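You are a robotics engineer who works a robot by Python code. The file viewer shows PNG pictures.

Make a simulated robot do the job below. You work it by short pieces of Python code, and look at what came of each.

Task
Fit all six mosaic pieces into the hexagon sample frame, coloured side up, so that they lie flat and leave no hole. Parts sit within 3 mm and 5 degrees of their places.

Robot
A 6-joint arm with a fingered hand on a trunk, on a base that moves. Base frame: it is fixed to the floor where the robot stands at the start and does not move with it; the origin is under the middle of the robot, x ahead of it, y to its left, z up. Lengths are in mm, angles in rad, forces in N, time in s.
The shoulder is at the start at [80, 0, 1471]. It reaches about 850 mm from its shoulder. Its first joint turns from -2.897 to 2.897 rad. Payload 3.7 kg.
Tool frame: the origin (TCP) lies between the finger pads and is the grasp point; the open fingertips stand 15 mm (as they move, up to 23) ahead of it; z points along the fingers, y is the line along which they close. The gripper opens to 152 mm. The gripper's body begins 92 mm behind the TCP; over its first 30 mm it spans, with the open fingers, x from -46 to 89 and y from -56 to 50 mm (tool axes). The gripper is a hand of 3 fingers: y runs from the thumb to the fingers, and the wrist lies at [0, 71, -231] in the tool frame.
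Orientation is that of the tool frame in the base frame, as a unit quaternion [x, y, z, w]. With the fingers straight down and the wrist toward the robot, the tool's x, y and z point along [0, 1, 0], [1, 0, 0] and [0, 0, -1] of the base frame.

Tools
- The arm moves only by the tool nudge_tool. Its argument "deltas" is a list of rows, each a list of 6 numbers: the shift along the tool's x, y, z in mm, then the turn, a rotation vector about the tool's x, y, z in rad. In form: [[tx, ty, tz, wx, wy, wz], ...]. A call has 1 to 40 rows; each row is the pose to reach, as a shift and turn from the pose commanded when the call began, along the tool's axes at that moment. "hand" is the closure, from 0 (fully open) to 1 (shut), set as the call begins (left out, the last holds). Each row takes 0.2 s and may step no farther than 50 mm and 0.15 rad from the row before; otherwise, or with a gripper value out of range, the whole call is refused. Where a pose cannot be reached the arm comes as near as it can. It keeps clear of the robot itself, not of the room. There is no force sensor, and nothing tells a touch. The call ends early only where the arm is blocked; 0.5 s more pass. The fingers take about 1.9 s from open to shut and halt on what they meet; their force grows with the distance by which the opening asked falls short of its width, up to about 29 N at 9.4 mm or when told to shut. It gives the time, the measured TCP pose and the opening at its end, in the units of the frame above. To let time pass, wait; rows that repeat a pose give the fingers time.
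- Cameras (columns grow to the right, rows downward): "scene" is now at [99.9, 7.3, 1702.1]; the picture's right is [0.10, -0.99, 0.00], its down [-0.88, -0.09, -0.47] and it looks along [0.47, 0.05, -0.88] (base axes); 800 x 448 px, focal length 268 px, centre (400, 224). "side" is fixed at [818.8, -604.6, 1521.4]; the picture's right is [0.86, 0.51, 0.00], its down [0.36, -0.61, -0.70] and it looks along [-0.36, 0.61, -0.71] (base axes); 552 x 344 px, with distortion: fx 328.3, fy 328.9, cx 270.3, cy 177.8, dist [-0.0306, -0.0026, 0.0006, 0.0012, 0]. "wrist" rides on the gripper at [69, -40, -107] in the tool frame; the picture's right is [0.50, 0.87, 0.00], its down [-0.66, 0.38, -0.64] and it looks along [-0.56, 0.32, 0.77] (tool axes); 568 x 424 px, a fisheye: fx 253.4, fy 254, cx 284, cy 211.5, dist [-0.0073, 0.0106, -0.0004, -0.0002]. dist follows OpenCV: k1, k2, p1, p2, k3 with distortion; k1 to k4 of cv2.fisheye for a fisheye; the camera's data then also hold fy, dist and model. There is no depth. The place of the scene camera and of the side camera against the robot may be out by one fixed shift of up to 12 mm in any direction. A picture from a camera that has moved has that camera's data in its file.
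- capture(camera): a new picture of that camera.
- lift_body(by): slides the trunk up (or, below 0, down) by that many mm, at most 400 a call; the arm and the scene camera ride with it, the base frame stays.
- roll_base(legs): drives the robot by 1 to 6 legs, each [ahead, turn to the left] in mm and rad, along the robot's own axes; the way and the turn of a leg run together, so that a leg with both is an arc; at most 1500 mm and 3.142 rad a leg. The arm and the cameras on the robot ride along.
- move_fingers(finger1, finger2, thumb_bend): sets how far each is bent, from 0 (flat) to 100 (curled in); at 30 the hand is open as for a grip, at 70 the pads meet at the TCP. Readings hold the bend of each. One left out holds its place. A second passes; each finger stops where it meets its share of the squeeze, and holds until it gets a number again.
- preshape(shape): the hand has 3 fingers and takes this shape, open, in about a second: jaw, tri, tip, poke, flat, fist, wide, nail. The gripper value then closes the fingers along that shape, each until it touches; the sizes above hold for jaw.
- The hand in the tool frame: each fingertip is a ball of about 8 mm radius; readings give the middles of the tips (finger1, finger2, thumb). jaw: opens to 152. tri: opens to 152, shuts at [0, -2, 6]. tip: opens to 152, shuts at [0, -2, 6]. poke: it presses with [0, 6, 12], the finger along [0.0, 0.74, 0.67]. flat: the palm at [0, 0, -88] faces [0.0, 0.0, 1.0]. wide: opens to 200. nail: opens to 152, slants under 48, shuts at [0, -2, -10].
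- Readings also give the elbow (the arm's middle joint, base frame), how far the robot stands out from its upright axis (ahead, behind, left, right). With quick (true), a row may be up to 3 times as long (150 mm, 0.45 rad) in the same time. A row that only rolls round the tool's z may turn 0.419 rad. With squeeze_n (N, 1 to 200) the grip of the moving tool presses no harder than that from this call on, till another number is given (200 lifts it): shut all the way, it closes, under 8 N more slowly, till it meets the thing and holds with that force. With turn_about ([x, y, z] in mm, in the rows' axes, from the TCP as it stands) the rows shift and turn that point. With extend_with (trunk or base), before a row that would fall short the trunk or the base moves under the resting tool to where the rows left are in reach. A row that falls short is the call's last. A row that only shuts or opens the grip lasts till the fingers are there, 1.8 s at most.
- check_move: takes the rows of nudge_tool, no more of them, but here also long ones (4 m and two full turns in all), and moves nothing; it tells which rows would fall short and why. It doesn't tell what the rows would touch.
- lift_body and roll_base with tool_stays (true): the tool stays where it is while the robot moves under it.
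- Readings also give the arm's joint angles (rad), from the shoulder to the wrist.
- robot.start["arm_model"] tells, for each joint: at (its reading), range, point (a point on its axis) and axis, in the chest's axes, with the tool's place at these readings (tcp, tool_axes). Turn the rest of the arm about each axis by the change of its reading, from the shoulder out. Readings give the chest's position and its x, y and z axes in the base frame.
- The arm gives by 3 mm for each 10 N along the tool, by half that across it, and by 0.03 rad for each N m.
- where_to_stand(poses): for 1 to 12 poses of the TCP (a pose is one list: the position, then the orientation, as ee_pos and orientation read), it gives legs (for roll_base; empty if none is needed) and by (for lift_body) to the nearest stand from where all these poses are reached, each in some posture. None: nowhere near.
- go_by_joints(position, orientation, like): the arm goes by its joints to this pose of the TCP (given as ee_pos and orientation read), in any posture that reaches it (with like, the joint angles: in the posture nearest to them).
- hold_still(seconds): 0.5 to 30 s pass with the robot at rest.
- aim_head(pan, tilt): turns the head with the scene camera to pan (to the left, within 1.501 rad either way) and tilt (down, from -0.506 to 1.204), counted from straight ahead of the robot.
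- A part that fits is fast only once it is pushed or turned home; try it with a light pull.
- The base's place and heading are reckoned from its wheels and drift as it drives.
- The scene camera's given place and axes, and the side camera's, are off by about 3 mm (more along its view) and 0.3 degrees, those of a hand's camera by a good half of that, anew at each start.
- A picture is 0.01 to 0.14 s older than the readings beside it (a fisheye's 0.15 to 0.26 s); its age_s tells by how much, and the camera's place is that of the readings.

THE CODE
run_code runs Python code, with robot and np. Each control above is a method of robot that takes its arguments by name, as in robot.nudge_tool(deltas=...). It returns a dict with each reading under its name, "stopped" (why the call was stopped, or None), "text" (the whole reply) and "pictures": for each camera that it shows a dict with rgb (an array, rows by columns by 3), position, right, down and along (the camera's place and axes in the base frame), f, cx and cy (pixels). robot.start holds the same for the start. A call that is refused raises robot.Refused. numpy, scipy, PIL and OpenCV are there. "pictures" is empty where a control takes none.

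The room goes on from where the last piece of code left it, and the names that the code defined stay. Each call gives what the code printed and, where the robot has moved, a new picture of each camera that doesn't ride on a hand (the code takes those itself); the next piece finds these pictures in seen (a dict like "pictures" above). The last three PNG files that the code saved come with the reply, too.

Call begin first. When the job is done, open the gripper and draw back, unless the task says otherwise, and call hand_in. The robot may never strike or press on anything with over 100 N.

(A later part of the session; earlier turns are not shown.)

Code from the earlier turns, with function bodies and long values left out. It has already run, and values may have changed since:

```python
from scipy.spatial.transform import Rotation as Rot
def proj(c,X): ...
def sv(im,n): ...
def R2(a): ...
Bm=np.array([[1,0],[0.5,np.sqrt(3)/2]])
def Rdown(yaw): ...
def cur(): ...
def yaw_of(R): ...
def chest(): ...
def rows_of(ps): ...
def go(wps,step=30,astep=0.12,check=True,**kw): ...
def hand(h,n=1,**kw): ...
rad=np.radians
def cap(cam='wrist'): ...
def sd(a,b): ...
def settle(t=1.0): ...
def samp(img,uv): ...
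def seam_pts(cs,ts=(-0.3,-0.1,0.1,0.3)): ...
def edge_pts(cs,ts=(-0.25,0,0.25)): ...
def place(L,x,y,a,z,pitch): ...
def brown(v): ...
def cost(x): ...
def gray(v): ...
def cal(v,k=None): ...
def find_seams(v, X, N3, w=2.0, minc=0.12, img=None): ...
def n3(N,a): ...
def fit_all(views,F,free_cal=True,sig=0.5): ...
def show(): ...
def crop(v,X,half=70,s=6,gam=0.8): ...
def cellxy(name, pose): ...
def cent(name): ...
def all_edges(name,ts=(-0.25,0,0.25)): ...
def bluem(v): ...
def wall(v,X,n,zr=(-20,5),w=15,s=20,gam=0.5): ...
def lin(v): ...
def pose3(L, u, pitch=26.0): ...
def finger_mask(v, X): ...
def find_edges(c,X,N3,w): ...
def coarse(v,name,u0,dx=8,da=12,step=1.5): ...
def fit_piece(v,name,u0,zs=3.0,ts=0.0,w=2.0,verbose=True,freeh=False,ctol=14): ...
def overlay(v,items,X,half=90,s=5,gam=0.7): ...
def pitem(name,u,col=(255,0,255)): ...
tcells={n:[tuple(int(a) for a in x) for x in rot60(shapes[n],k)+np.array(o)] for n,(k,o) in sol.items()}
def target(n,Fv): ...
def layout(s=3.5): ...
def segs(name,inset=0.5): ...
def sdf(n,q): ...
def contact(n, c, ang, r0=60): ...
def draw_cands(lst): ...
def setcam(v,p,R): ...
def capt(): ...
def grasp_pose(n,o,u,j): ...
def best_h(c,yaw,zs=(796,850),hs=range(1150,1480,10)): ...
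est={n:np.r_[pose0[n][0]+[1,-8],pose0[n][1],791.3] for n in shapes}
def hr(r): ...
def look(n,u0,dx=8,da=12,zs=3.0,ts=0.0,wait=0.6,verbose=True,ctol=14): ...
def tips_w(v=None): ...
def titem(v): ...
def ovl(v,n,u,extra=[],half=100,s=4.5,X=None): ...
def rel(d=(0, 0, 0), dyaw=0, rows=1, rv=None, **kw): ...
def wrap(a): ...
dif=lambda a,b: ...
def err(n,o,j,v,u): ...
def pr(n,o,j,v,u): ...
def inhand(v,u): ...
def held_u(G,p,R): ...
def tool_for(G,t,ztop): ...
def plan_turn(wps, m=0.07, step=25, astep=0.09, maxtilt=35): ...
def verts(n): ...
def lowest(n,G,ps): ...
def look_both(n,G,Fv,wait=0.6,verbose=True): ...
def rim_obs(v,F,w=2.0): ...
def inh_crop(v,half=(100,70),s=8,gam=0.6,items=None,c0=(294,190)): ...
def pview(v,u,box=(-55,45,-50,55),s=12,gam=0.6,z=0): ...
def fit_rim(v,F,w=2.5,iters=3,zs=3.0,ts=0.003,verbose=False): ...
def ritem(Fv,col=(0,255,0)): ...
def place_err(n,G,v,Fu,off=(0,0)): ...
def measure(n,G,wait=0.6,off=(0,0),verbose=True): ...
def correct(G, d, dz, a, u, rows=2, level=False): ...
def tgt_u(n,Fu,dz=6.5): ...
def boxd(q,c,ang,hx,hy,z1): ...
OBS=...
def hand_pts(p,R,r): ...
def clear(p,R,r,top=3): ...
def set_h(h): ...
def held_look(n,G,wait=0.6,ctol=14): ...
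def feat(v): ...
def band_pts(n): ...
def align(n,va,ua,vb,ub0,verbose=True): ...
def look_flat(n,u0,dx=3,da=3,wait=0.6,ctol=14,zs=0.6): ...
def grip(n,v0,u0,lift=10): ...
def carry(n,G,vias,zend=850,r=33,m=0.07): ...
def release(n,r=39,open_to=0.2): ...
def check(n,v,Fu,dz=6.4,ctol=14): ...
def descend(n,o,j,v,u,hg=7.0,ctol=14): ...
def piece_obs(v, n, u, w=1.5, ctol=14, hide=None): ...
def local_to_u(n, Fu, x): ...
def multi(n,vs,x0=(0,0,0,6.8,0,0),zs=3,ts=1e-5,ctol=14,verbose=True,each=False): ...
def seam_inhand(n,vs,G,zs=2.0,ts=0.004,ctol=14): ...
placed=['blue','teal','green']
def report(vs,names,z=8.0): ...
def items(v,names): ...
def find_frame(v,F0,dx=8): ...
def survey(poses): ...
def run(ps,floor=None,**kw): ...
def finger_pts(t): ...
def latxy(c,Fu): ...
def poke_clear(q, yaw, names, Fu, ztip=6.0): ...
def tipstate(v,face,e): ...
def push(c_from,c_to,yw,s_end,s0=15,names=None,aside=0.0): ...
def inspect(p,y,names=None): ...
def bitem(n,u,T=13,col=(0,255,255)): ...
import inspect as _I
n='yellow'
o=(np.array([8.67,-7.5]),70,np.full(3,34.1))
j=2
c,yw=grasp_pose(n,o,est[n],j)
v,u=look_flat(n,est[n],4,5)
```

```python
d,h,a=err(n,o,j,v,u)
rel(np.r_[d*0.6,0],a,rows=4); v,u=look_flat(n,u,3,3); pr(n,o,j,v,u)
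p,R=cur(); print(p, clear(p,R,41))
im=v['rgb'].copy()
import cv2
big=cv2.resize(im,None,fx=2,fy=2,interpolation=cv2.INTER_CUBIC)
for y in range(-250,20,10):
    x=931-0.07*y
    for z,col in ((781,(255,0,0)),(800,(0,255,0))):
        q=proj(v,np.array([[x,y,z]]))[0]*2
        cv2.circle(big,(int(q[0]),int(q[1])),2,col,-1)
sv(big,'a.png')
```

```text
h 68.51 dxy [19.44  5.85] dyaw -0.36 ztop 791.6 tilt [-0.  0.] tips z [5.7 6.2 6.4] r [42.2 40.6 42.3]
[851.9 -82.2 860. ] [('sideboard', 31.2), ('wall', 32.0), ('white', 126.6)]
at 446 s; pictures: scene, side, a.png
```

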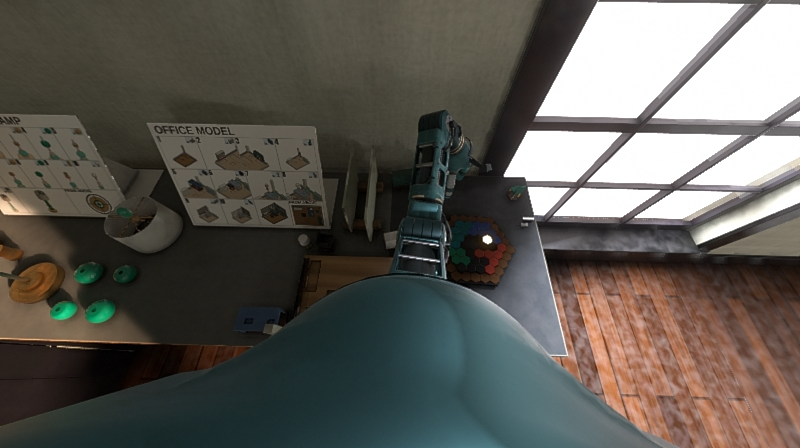

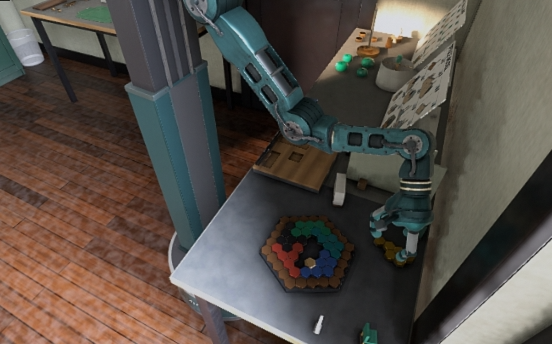

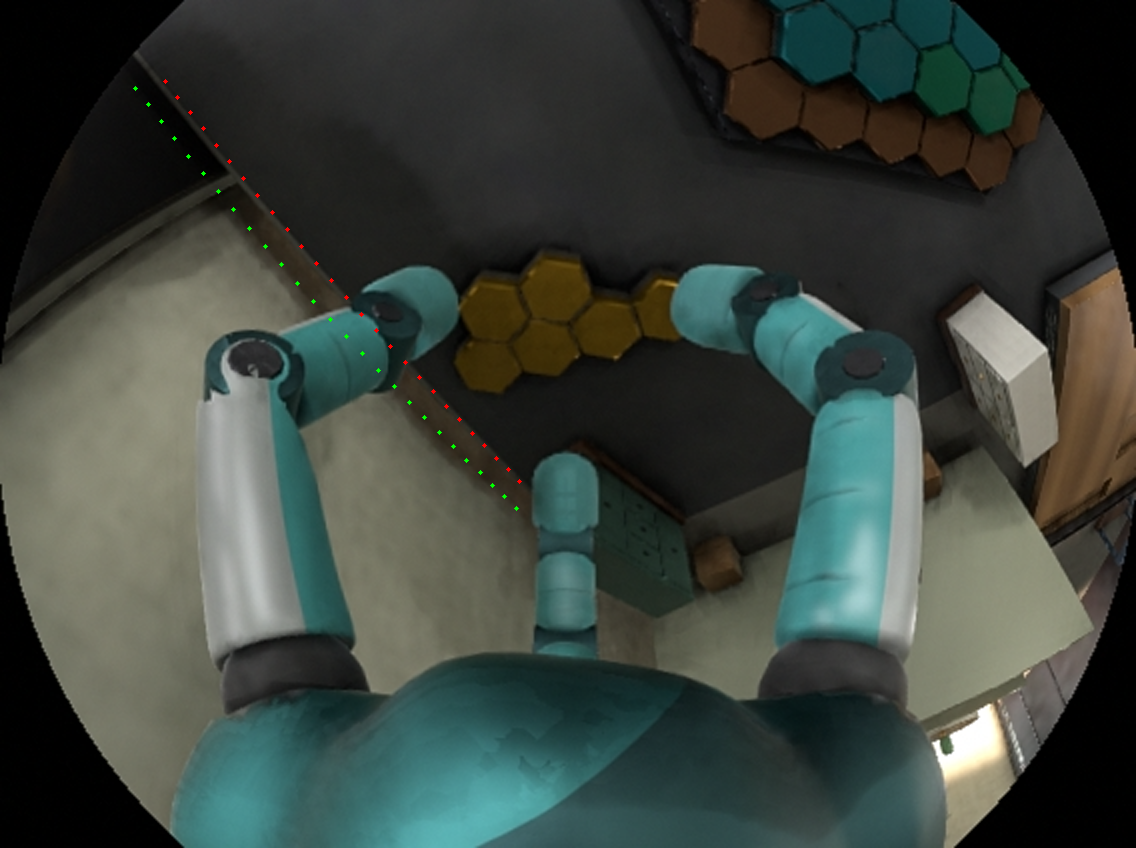

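```python
hand(hr(38),3)
d,h,a=err(n,o,j,v,u)
rel(np.r_[d,0],a,rows=4); v,u=look_flat(n,u,2,3); pr(n,o,j,v,u)
d,h,a=err(n,o,j,v,u); rel(np.r_[d,35-h],a,rows=5); v,u=look_flat(n,u,2,3); pr(n,o,j,v,u)
p,R=cur(); print(p, clear(p,R,39))
sv(cv2.resize(v['rgb'],None,fx=2,fy=2,interpolation=cv2.INTER_CUBIC),'a.png'); sv(ovl(v,n,u,half=125,s=3),'b.png')
```

```text
h 69.16 dxy [-0.95  0.73] dyaw 0.74 ztop 791.7 tilt [-0. -0.] tips z [6.5 5.6 6.9] r [38.1 37.8 37.6]
h 34.40 dxy [ 0.53 -0.36] dyaw -0.23 ztop 790.9 tilt [-0. -0.] tips z [6.5 5.6 6.9] r [38.1 37.8 37.6]
[869.9 -76.1 826. ] [('wall', 13.0), ('sideboard', 15.9), ('block2', 128.2)]
at 451 s; pictures: scene, side, a.png, b.png
```

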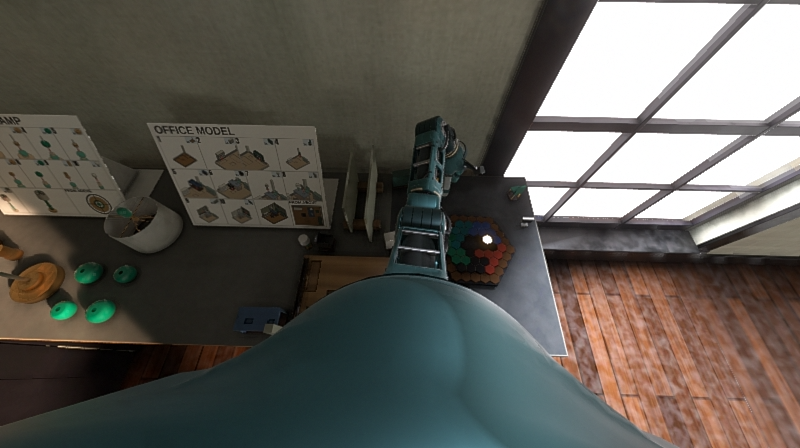

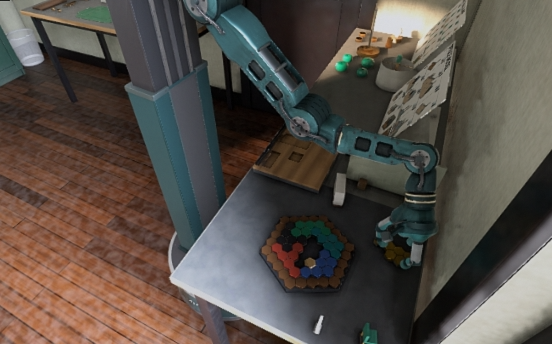

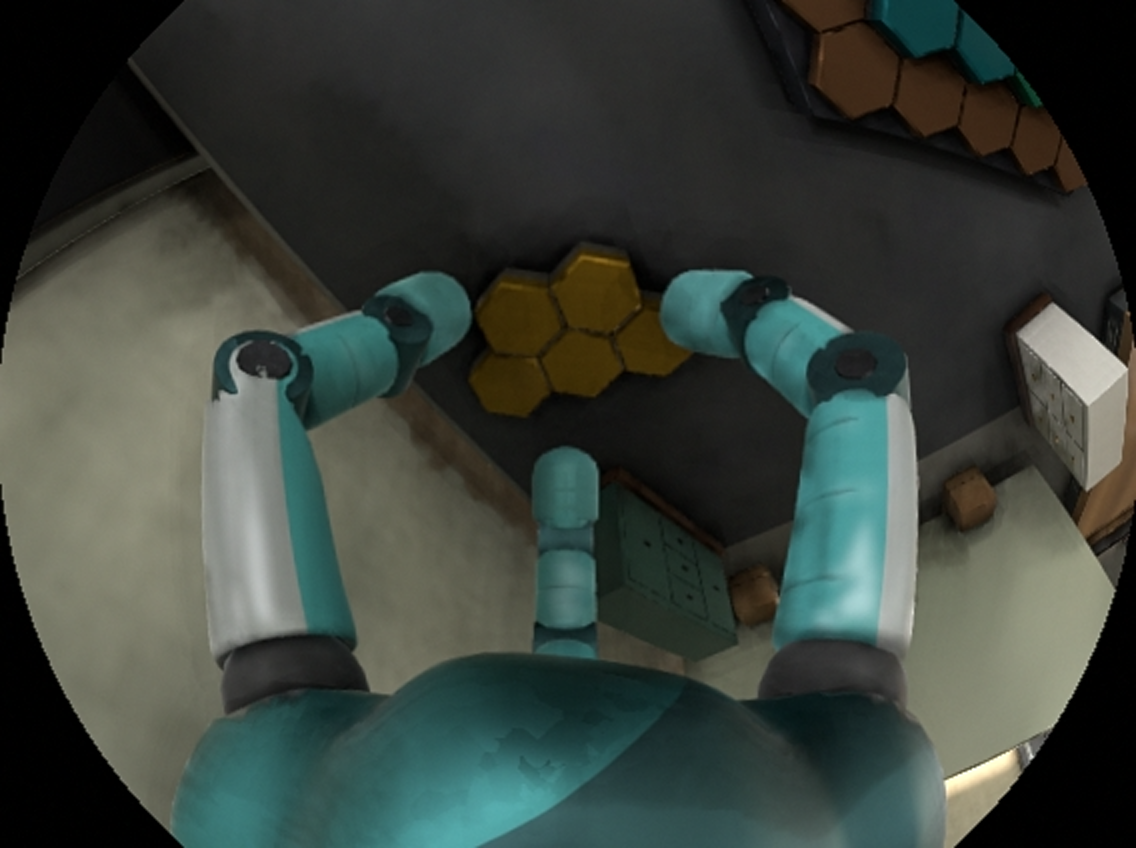

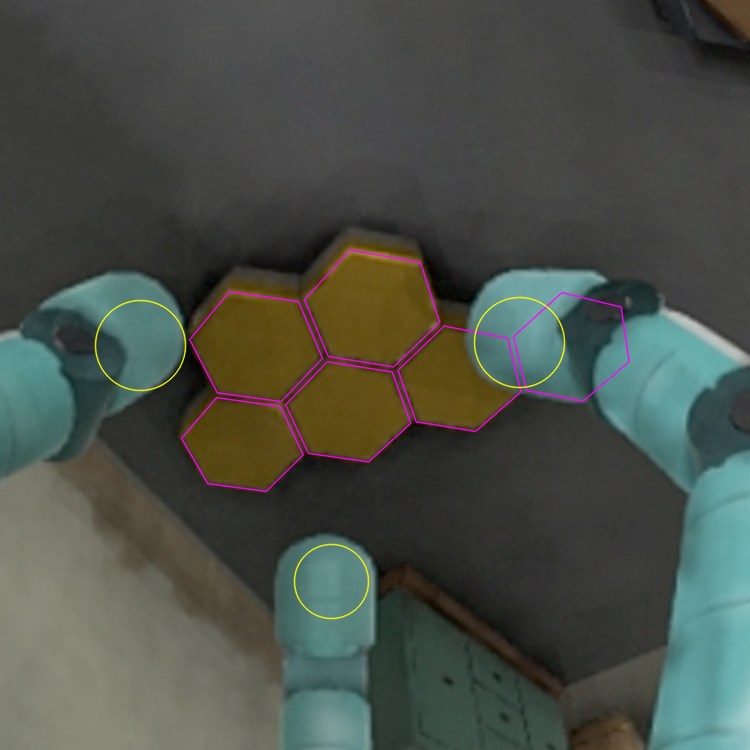

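```python
V=verts(n); print(V.shape)
cells=(np.array(tcells[n])@Bm); 
c,y_=grasp_pose(n,o,u,j); Rg=Rdown(y_)
Vw=V[:,:2]@R2(u[2]).T+u[:2]
im=np.full((700,700,3),255,np.uint8); f=lambda q:(int(350-(q[1]-c[1])*5),int(350-(q[0]-c[0])*5))
for q in Vw: cv2.circle(im,f(q),3,(200,150,0),-1)
for r_,col in ((38,(0,0,255)),(34.1,(255,0,0))):
    for a_ in (30,150,270):
        q=c+(Rg@np.array([r_*np.cos(rad(a_)),r_*np.sin(rad(a_)),0]))[:2]; cv2.circle(im,f(q),40,col,1)
cv2.circle(im,f(u[:2]),5,(0,0,0),-1)
sv(im,'a.png')
```

```text
(36, 3)
at 451 s; pictures: a.png
```

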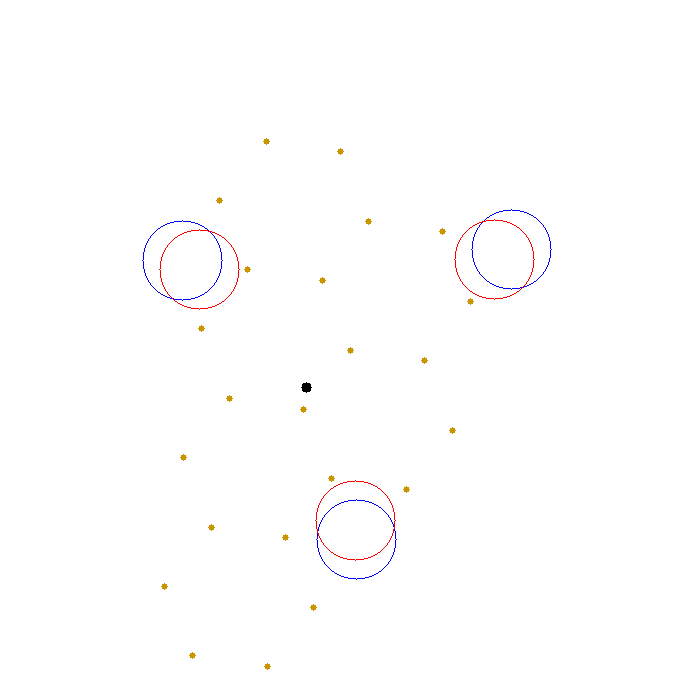

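```python
hand(hr(40),3)
v,u=descend(n,o,j,v,u,hg=6.9)
p,R=cur(); print(p, clear(p,R,39))
sv(cv2.resize(v['rgb'],None,fx=2,fy=2,interpolation=cv2.INTER_CUBIC),'a.png'); sv(ovl(v,n,u,half=125,s=3),'b.png')
```

```text
h 19.30 dxy [-0.19  0.73] dyaw 0.00 ztop 792.3 tilt [-0. -0.] tips z [5.6 6.  5.8] r [39.9 40.3 40. ]
h 8.59 dxy [-0.15  0.21] dyaw -0.15 ztop 791.3 tilt [-0. -0.] tips z [5.6 6.  5.8] r [39.9 40.3 40. ]
h 6.21 dxy [-0.05  0.07] dyaw -0.06 ztop 791.8 tilt [-0. -0.] tips z [5.6 6.  5.8] r [39.9 40.3 40. ]
[872.6 -74.  797.6] [('sideboard', 10.1), ('wall', 10.4), ('panel', 116.4)]
at 456 s; pictures: scene, side, a.png, b.png
```

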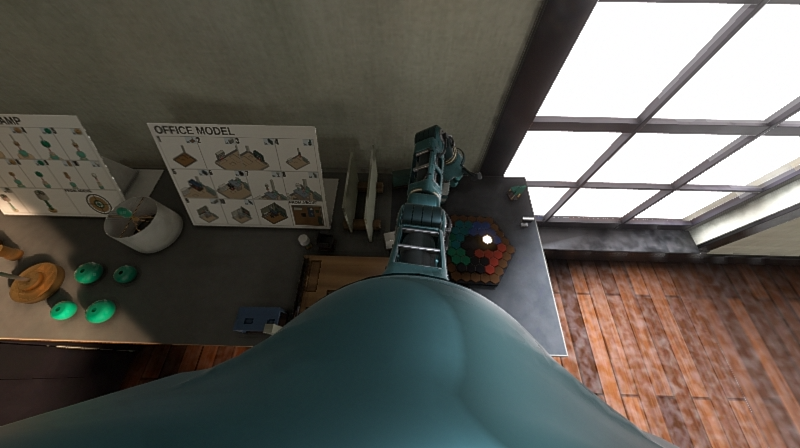

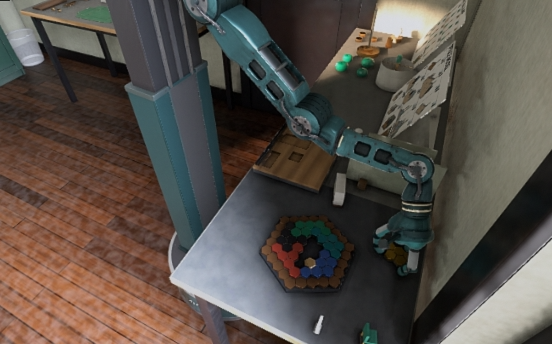

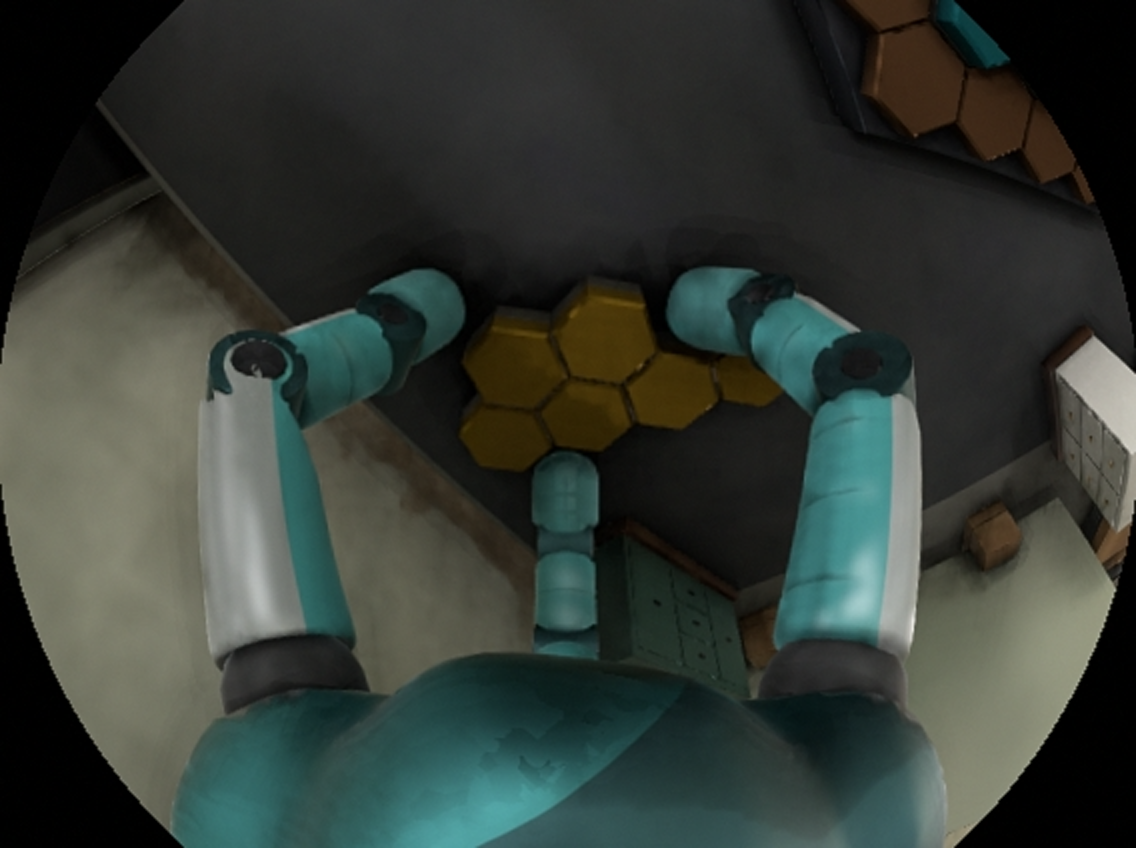

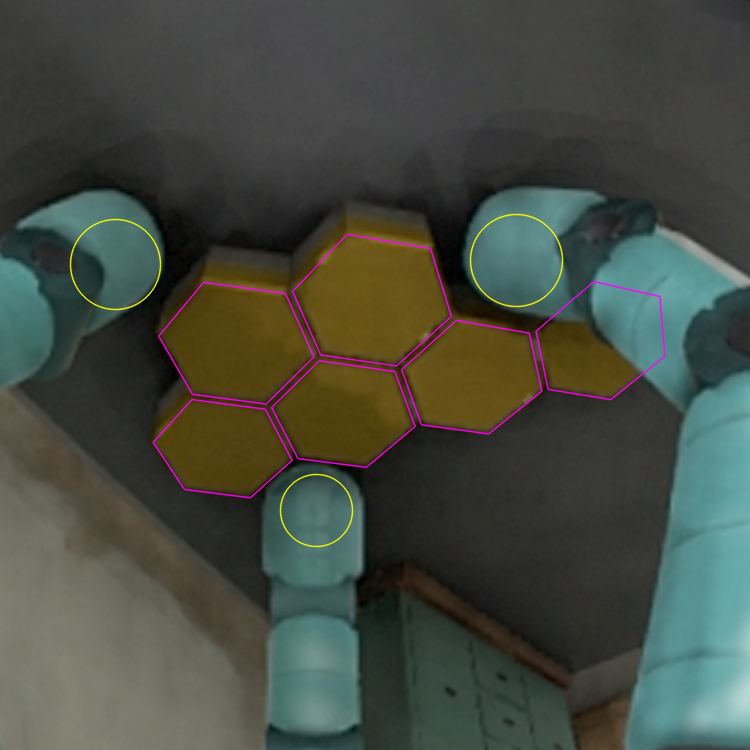

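```python
v,u,G=grip(n,v,u); print(G[0], cur()[0]); vs_y=[v]
```

```text
align rms 2.82 of 4.02 gain 0.9 moved on closing [-0.04  0.12 -0.12] [ 0.47 -0.23  0.18]
G [ 1.67 11.46  6.08] tips r [32.8 32.1 31.2]
align rms 1.52 of 3.8 gain 1.02 moved on lifting [ 0.05 -0.02  0.04] [ 0.25 -0.03  0.04]
[ 1.71135234 11.44375503  6.12490301] [872.5 -75.2 806.9]
at 461 s; pictures: scene, side, a.png
```

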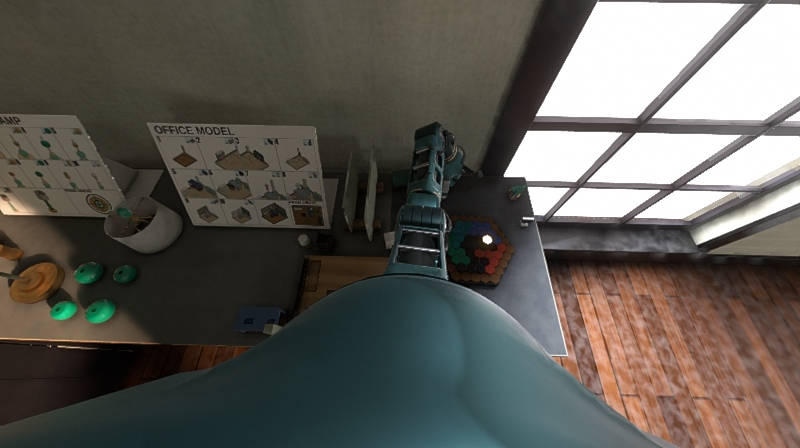

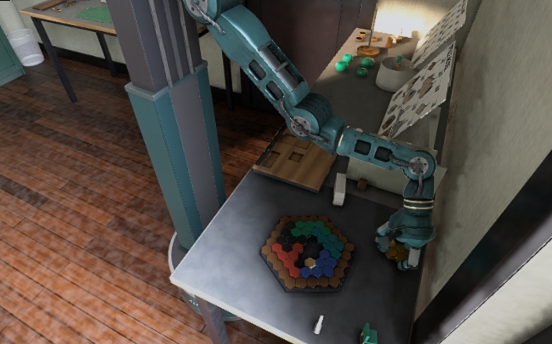

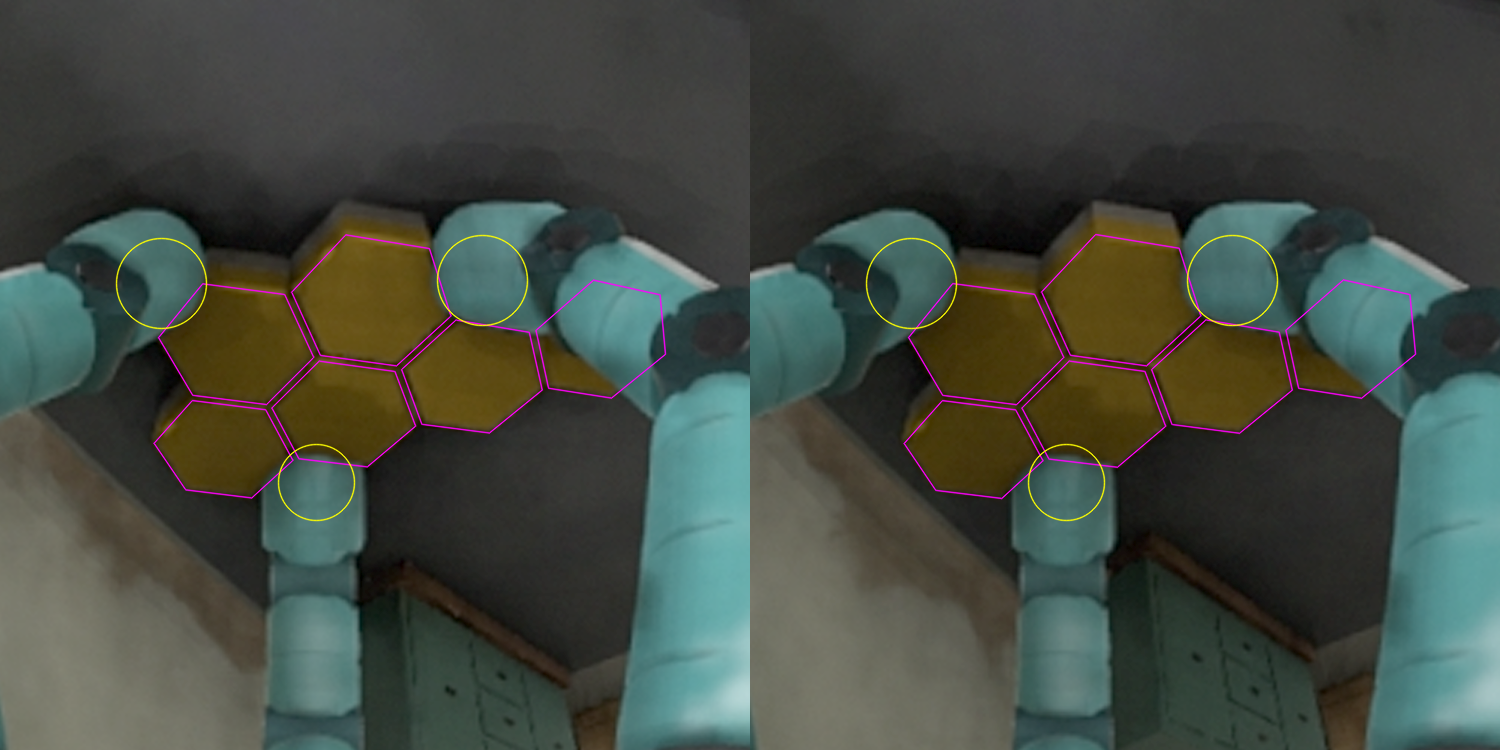

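```python
p,R=cur()
go([(p+[-15,-12,25],R),(np.array([780,-135,868.]),R)],step=20); vs_y.append((settle(0.6),capt())[1])
go([(np.array([735,-165,870.]),R)],step=20)
print(best_h((735,-165),yaw_of(R),zs=(870,)))
set_h(1415); settle(0.6); v1=capt(); vs_y.append(v1)
u1=fit_piece(v1,n,held_u(G,*v1['tool']),zs=0.5,ts=0.01,verbose=True); print(inhand(v1,u1)[0]-G[0], chest()[0], cur()[0])
ps=carry(n,G,[((710,-185,872),rad(70)),((700,-190,872),rad(10)),((690,-185,870),rad(-60))],zend=850)
sv(ovl(v1,n,u1,half=125,s=3),'a.png')
```

```text
(1190, 1470, np.float64(0.78))
yellow n 73 med 0.2 xy [ 728.57 -156.37] a -7.9 z 864.7 tilt [0.08 0.11] h [1.21 1.18]
[-0.25128718  0.16952536 -0.04158782] [ 236.    0. 1415.] [ 735.9 -165.6  871.1]
rows 53 tilt max 31.0 ends 0.0 0.0 margin 0.07 max dq 0.09 min elbow 1.16
to [ 687.3 -174.4  836.1] -138.3 lowest 834.0 clear ('small', 91.8)
at 468 s; pictures: scene, side, a.png
```

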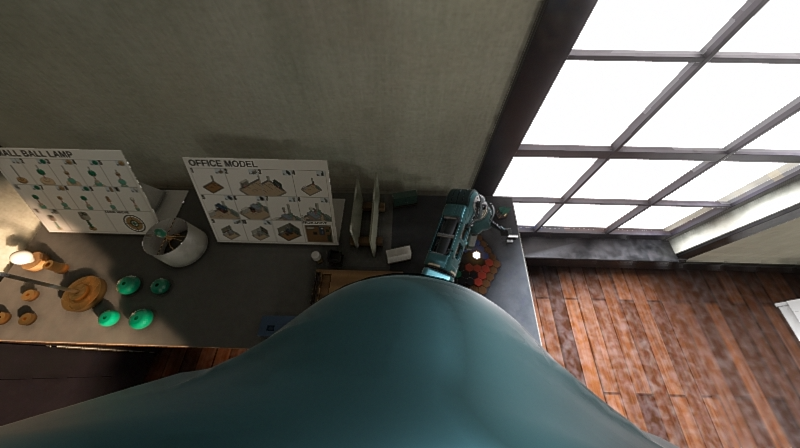

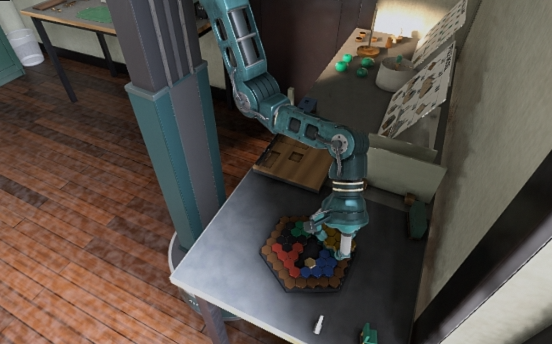

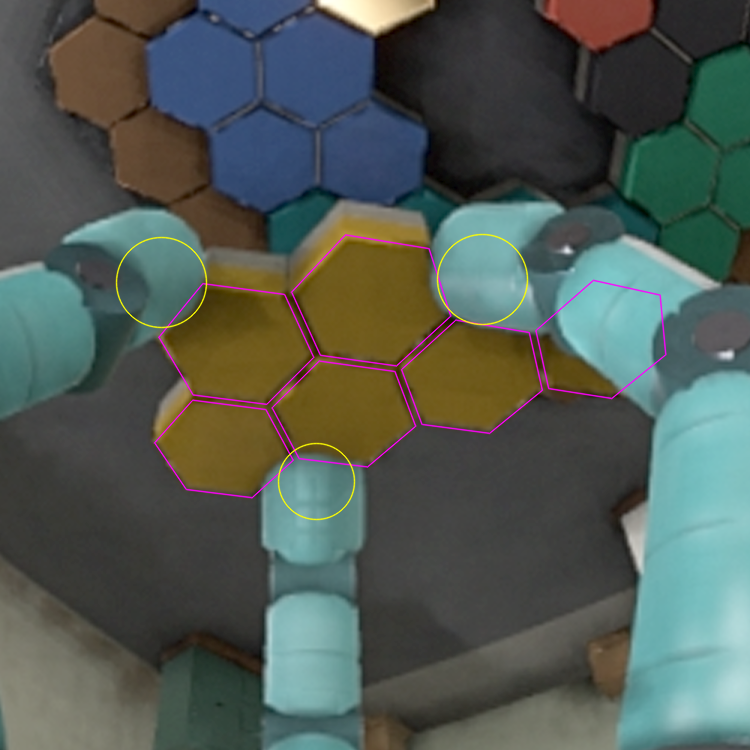

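```python
run(ps,floor=815)
v,d,h,a,u=measure(n,G); vs_y2=[v]; print(cur()[0], chest()[0])
sv(ovl(v,n,u,half=125,s=3),'a.png'); sv(cv2.resize(v['rgb'],None,fx=2,fy=2,interpolation=cv2.INTER_CUBIC),'b.png')
```

```text
rim n 59 rms 0.17 [ 672.037 -173.001    1.608  798.039] tilt [ 0.04 -0.23] sd [0.1  0.06 0.17]
err xy [-1.58  2.68] yaw 0.04 bottom over rim 35.19 tilt [0.21 0.03] | in-hand fit [0.63 0.28 0.06] [-0.53 -1.32 -0.75]
[ 688.3 -174.1  849. ] [ 236.    0. 1415.]
at 480 s; pictures: scene, side, a.png, b.png
```

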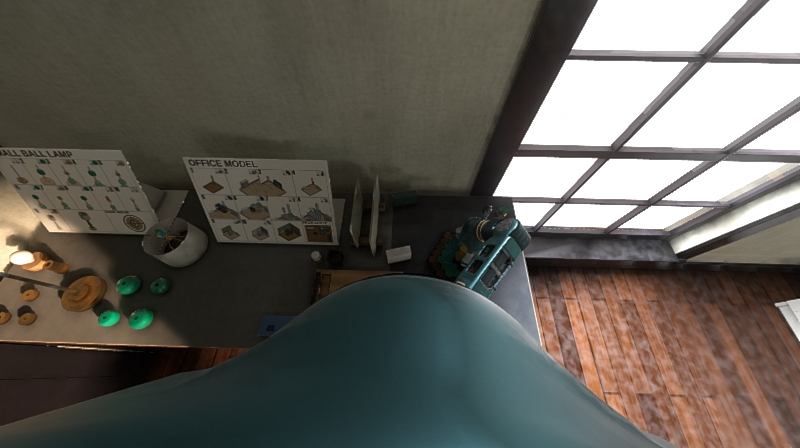

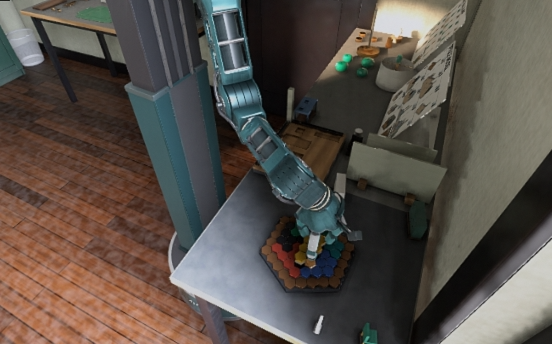

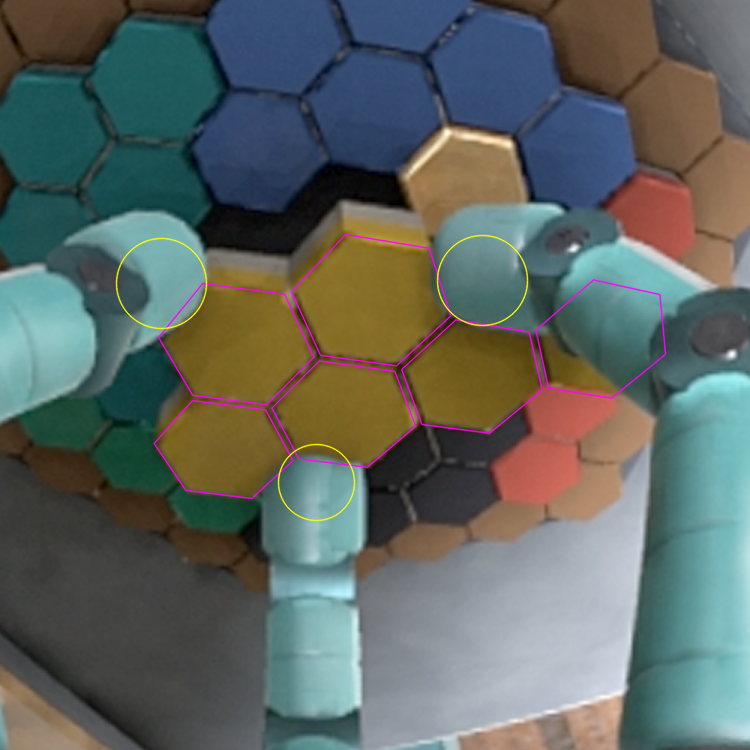

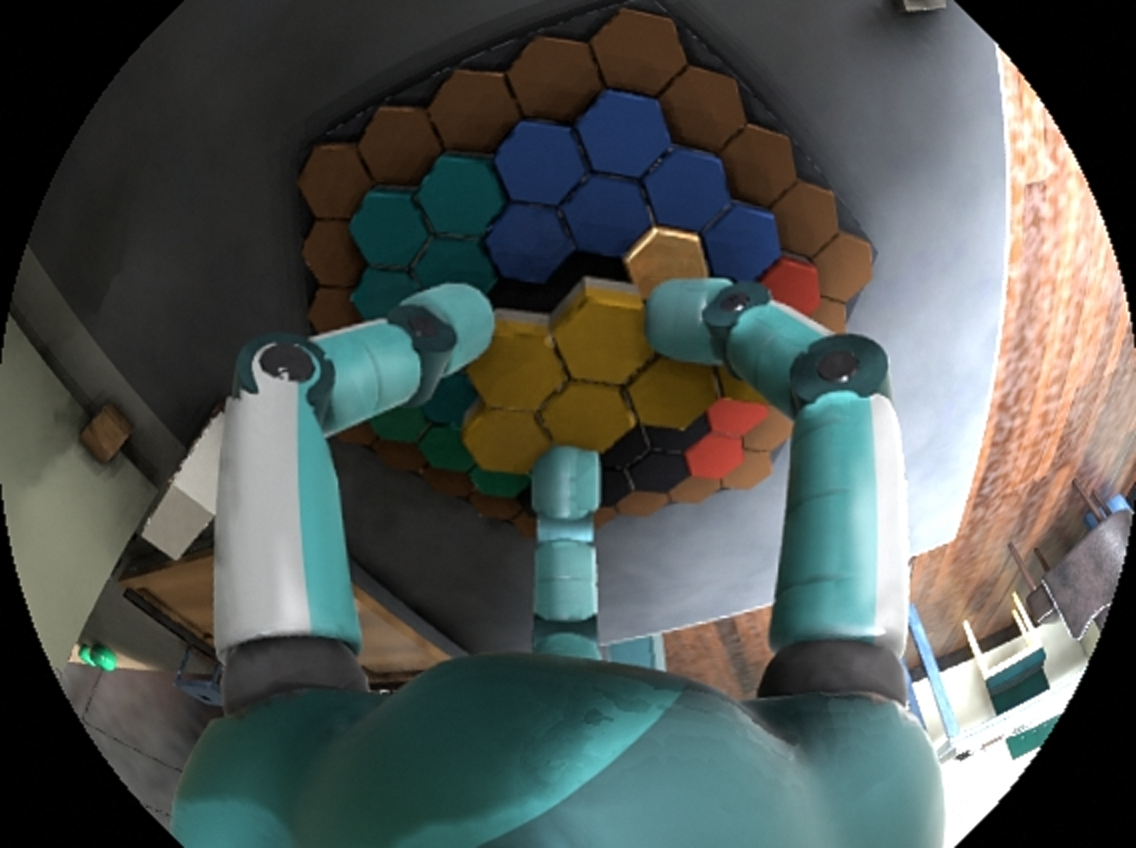

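```python
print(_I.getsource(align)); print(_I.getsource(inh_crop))
Gs=seam_inhand(n,vs_y,G,zs=0.5,ts=0.002)
correct(G,d,25-h,a,u,rows=3); v,d,h,a,u=measure(n,G); vs_y2.append(v)
for vv in vs_y2:
    u_=align(n,vs_y[-1],held_u(G,*vs_y[-1]['tool']),vv,held_u(G,*vv['tool'])); g=inhand(vv,u_); print((g[0]-G[0]).round(2),np.degrees(Rot.from_matrix(G[1].T@g[1]).as_rotvec()).round(2))
G2=seam_inhand(n,vs_y2,G,zs=0.5,ts=0.01)
G3=seam_inhand(n,vs_y2,G,zs=0.5,ts=0.002)
cr=lambda vv:cv2.resize(vv['rgb'][125:250,215:400],None,fx=6,fy=6,interpolation=cv2.INTER_CUBIC)
sv(np.vstack([cr(vs_y[-1]),cr(v)]),'a.png'); print(vs_y[-1]['tips'],v['tips'])
```

```text
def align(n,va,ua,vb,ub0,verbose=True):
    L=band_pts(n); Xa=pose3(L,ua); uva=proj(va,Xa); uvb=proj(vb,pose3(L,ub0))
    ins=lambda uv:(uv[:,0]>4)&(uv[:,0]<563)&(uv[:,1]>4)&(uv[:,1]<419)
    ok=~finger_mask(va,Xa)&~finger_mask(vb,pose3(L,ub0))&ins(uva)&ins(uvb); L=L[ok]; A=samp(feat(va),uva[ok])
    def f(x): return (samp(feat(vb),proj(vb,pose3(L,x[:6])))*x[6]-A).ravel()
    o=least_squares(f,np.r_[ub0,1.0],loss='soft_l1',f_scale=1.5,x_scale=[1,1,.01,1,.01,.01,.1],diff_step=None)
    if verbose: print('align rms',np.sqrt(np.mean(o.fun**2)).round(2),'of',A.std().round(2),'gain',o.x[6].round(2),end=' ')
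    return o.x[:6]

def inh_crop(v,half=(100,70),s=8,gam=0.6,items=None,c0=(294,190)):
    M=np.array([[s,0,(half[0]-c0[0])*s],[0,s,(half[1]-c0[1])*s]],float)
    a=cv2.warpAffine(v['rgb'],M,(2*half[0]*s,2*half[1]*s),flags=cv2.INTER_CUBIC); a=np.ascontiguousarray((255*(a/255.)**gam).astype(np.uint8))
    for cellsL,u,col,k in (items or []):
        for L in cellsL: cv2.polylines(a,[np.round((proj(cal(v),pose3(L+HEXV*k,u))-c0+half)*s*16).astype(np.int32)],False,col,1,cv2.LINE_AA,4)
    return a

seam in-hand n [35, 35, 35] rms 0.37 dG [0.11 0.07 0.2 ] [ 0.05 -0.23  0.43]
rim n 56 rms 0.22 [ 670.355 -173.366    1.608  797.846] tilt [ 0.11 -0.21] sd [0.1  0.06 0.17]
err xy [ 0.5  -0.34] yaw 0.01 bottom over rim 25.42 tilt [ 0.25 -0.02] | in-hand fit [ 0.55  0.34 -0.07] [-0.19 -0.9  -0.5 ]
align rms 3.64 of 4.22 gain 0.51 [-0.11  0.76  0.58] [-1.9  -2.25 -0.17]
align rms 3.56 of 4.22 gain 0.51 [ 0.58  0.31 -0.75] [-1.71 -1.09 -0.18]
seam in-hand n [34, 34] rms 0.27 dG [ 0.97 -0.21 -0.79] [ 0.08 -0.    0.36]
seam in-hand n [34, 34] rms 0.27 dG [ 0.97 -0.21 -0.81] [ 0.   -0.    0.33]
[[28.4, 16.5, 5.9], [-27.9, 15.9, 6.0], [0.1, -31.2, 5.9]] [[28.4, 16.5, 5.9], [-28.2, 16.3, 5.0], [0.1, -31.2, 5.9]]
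at 482 s; pictures: scene, side, a.png
```

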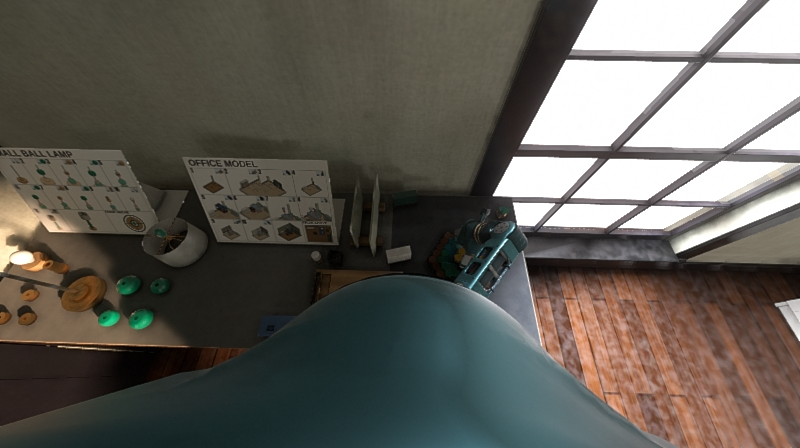

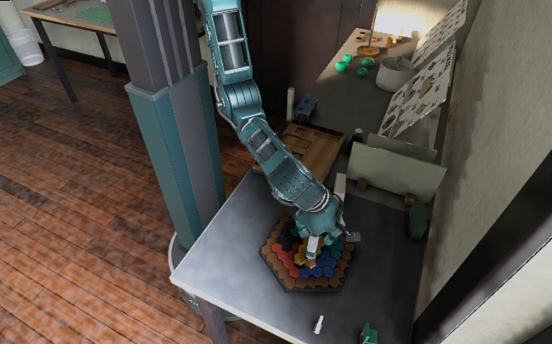

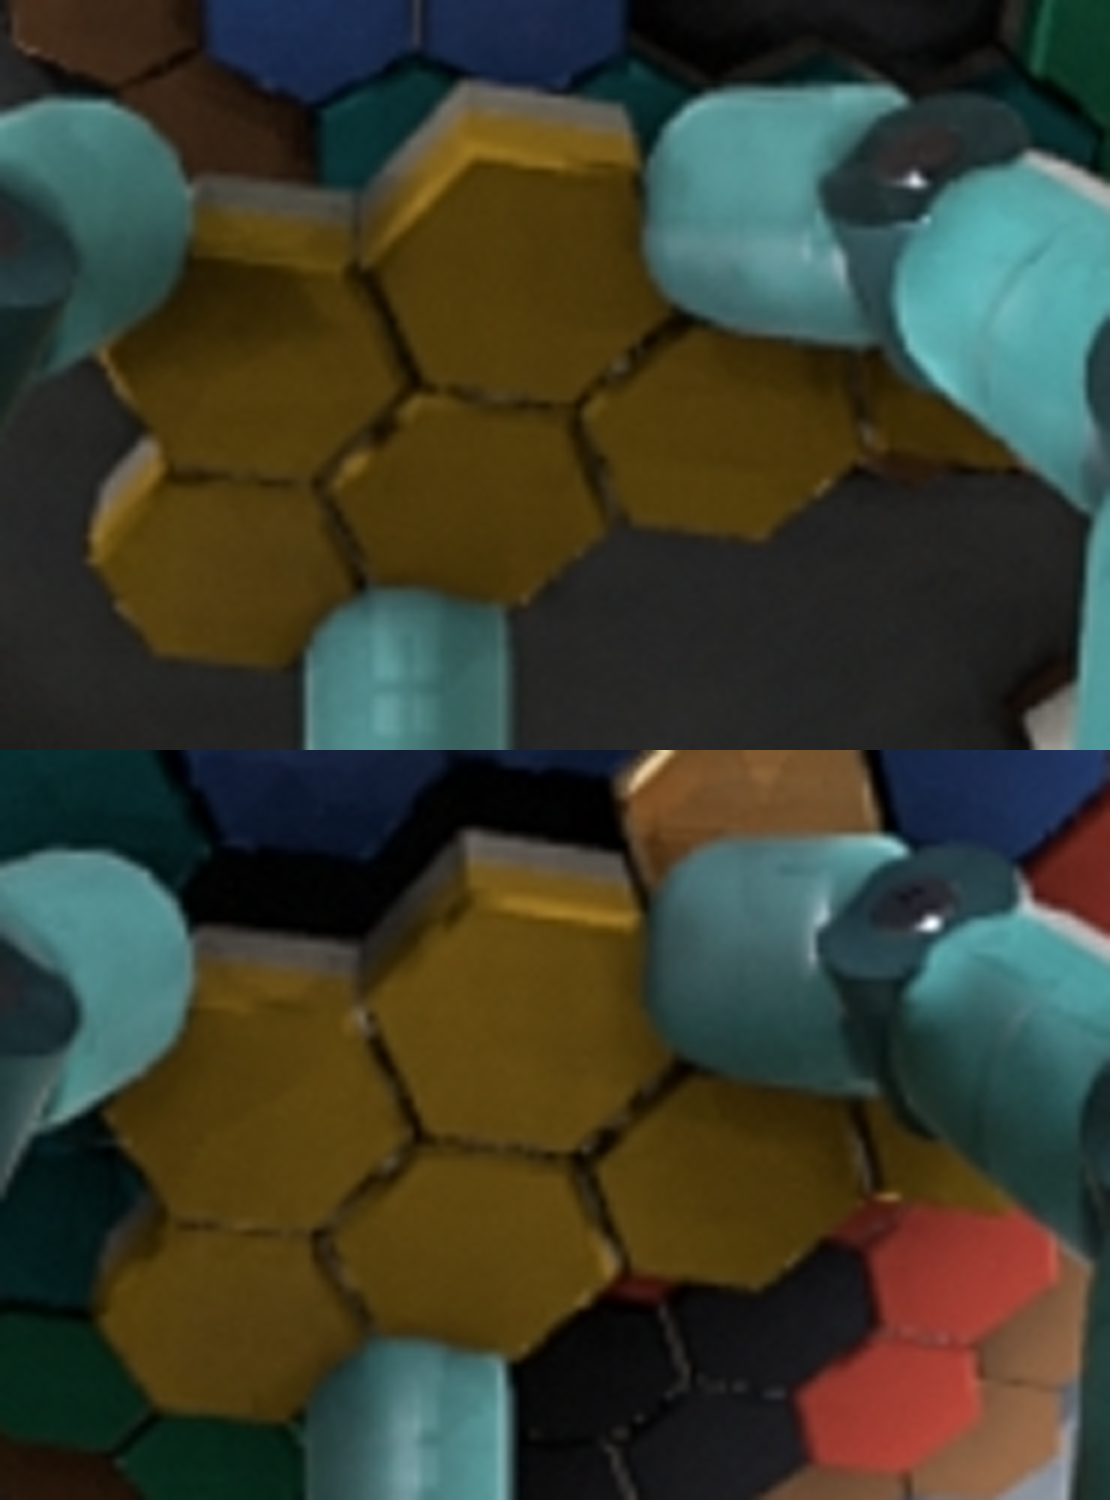

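```python
G0=G
G=seam_inhand(n,vs_y2+vs_y2+vs_y,G0,zs=0.5,ts=0.002)
print(G[0]-G0[0])
G=(G[0]+np.array([0.06,0.08,0]),G[1])
v,d,h,a,u=measure(n,G,wait=0)
correct(G,d,15-h,a,u,rows=3,level=True); v,d,h,a,u=measure(n,G); vs_y2.append(v)
report([v],placed)
sv(inh_crop(v,half=(110,80),s=6,c0=(300,175)),'a.png')
```

```text
seam in-hand n [34, 34, 34, 34, 34, 35, 35] rms 0.37 dG [ 0.54 -0.04 -0.26] [ 0.06 -0.2   0.43]
[ 0.53584848 -0.04227428 -0.25558895]
rim n 55 rms 0.22 [ 670.373 -173.371    1.608  797.898] tilt [ 0.11 -0.2 ] sd [0.1  0.07 0.17]
err xy [0.15 0.13] yaw 0.43 bottom over rim 25.62 tilt [0.45 0.07] | in-hand fit [-0.49  0.28  0.11] [-0.16 -0.36  0.66]
rim n 52 rms 0.2 [ 671.411 -172.862    1.609  797.693] tilt [ 0.05 -0.21] sd [0.1  0.06 0.16]
err xy [0.19 0.22] yaw -0.02 bottom over rim 15.14 tilt [0.46 0.04] | in-hand fit [-0.24  0.42  0.27] [-1.07 -0.81  0.39]
blue n [40] rms 0.33 off [ 0.26 -0.13] yaw 0.25 top over rim 8.00 tilt [0. 0.]
     free: blue n [40] rms 0.28 off [ 0.64 -0.12] yaw 0.14 top over rim 9.16 tilt [0.8 0. ]
teal n [17] rms 0.36 off [0.2  0.39] yaw -0.64 top over rim 8.00 tilt [-0. -0.]
     free: teal n [17] rms 0.36 off [-0.02  0.41] yaw -0.08 top over rim 7.46 tilt [-1.1  0.4]
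green n [16] rms 0.15 off [-0.37  0.37] yaw 0.89 top over rim 8.00 tilt [ 0. -0.]
     free: green n [16] rms 0.15 off [-0.72  0.6 ] yaw 0.76 top over rim 7.57 tilt [0.2 0.2]
black n [22] rms 0.34 off [0.01 0.11] yaw 0.64 top over rim 8.00 tilt [0. 0.]
     free: black n [22] rms 0.31 off [0.43 0.05] yaw 0.71 top over rim 8.47 tilt [0.8 1. ]
red n [5] rms 0.12 off [-0.52  0.21] yaw 1.56 top over rim 8.00 tilt [ 0. -0.]
     free: red n [5] rms 0.12 off [-0.45  0.17] yaw 1.67 top over rim 8.18 tilt [ 0.5 -0.2]
at 484 s; pictures: scene, side, a.png
```

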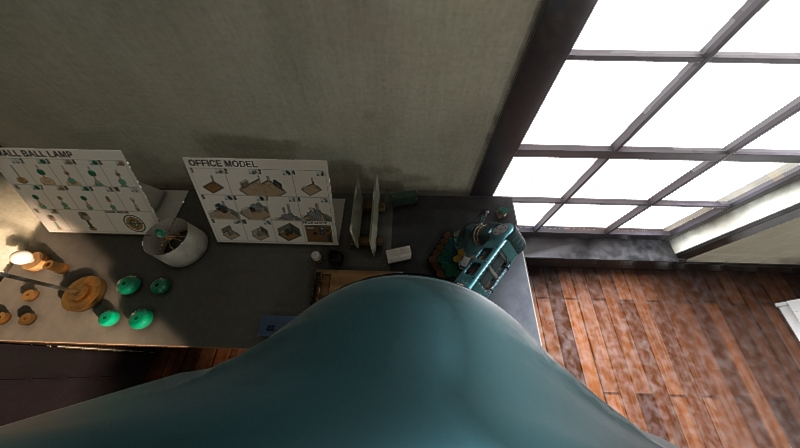

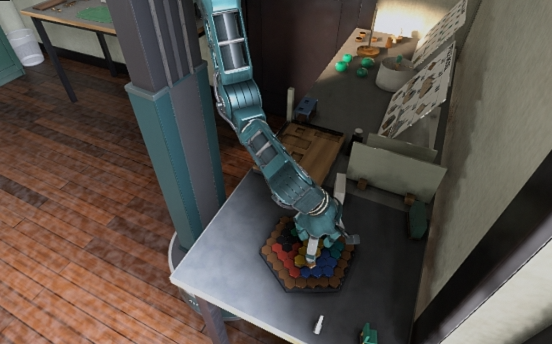

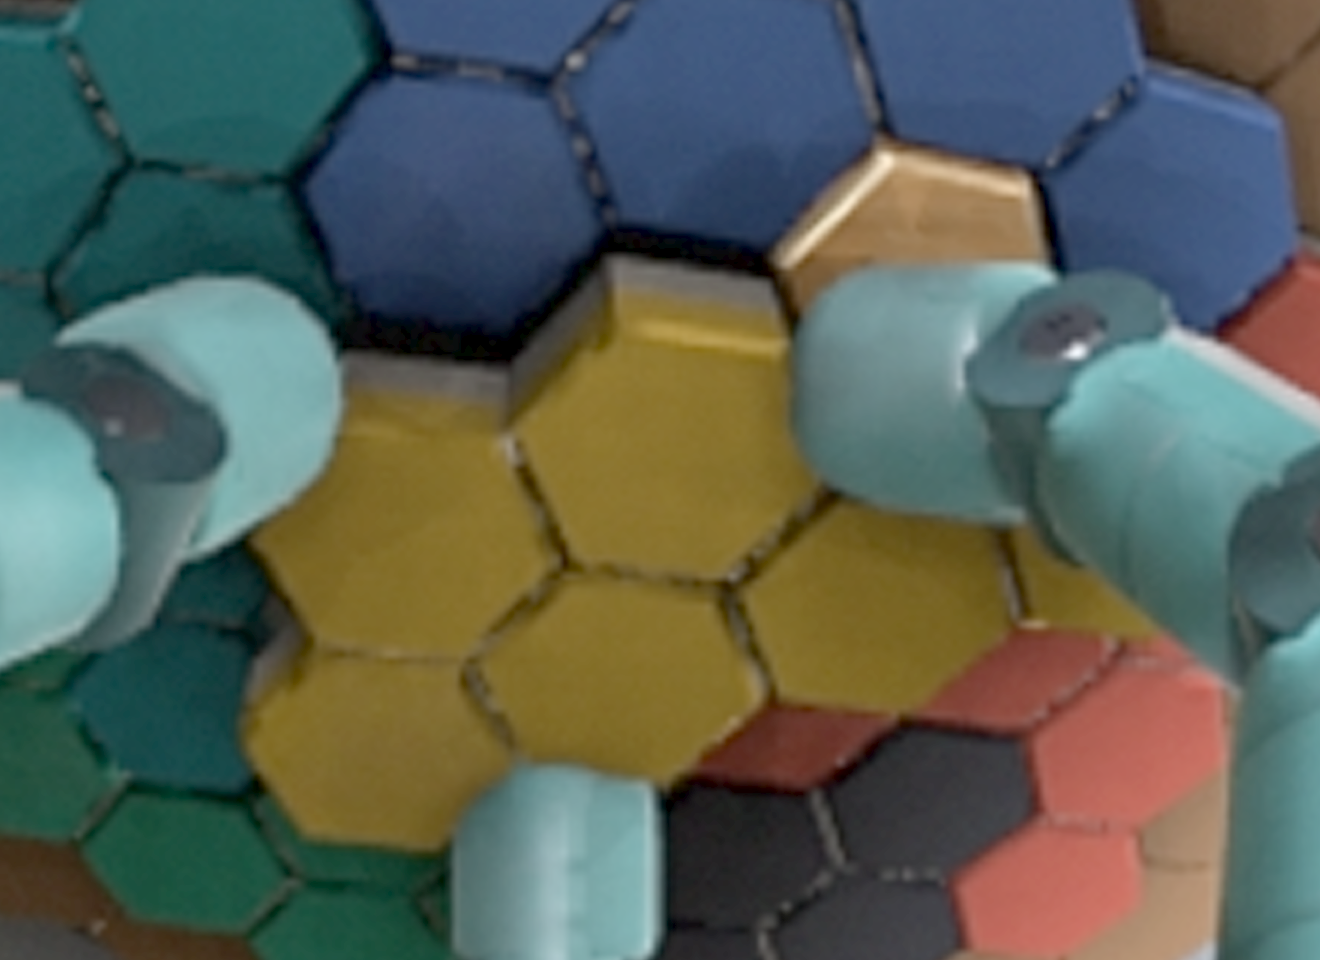

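```python
correct(G,d,12.3-h,a,u,rows=2,level=True); v,d,h,a,u=measure(n,G); vs_y2.append(v)
Gx=seam_inhand(n,vs_y2[-2:],G,zs=5,ts=0.002)
print(v['tips'])
sv(inh_crop(v,half=(110,80),s=6,c0=(300,175)),'a.png')
```

```text
rim n 49 rms 0.22 [ 672.365 -172.678    1.608  797.243] tilt [ 0.09 -0.25] sd [0.1  0.08 0.16]
err xy [-0.89  0.11] yaw -0.09 bottom over rim 12.49 tilt [-0.07 -0.12] | in-hand fit [ 0.21 -0.22 -0.19] [-0.17  0.07  0.81]
seam in-hand n [35, 35] rms 0.29 dG [ 0.17 -0.16 -0.27] [-0.02  0.08 -0.12]
[[28.4, 16.5, 5.9], [-28.1, 16.9, 5.5], [0.1, -31.2, 5.9]]
at 485 s; pictures: scene, side, a.png
```

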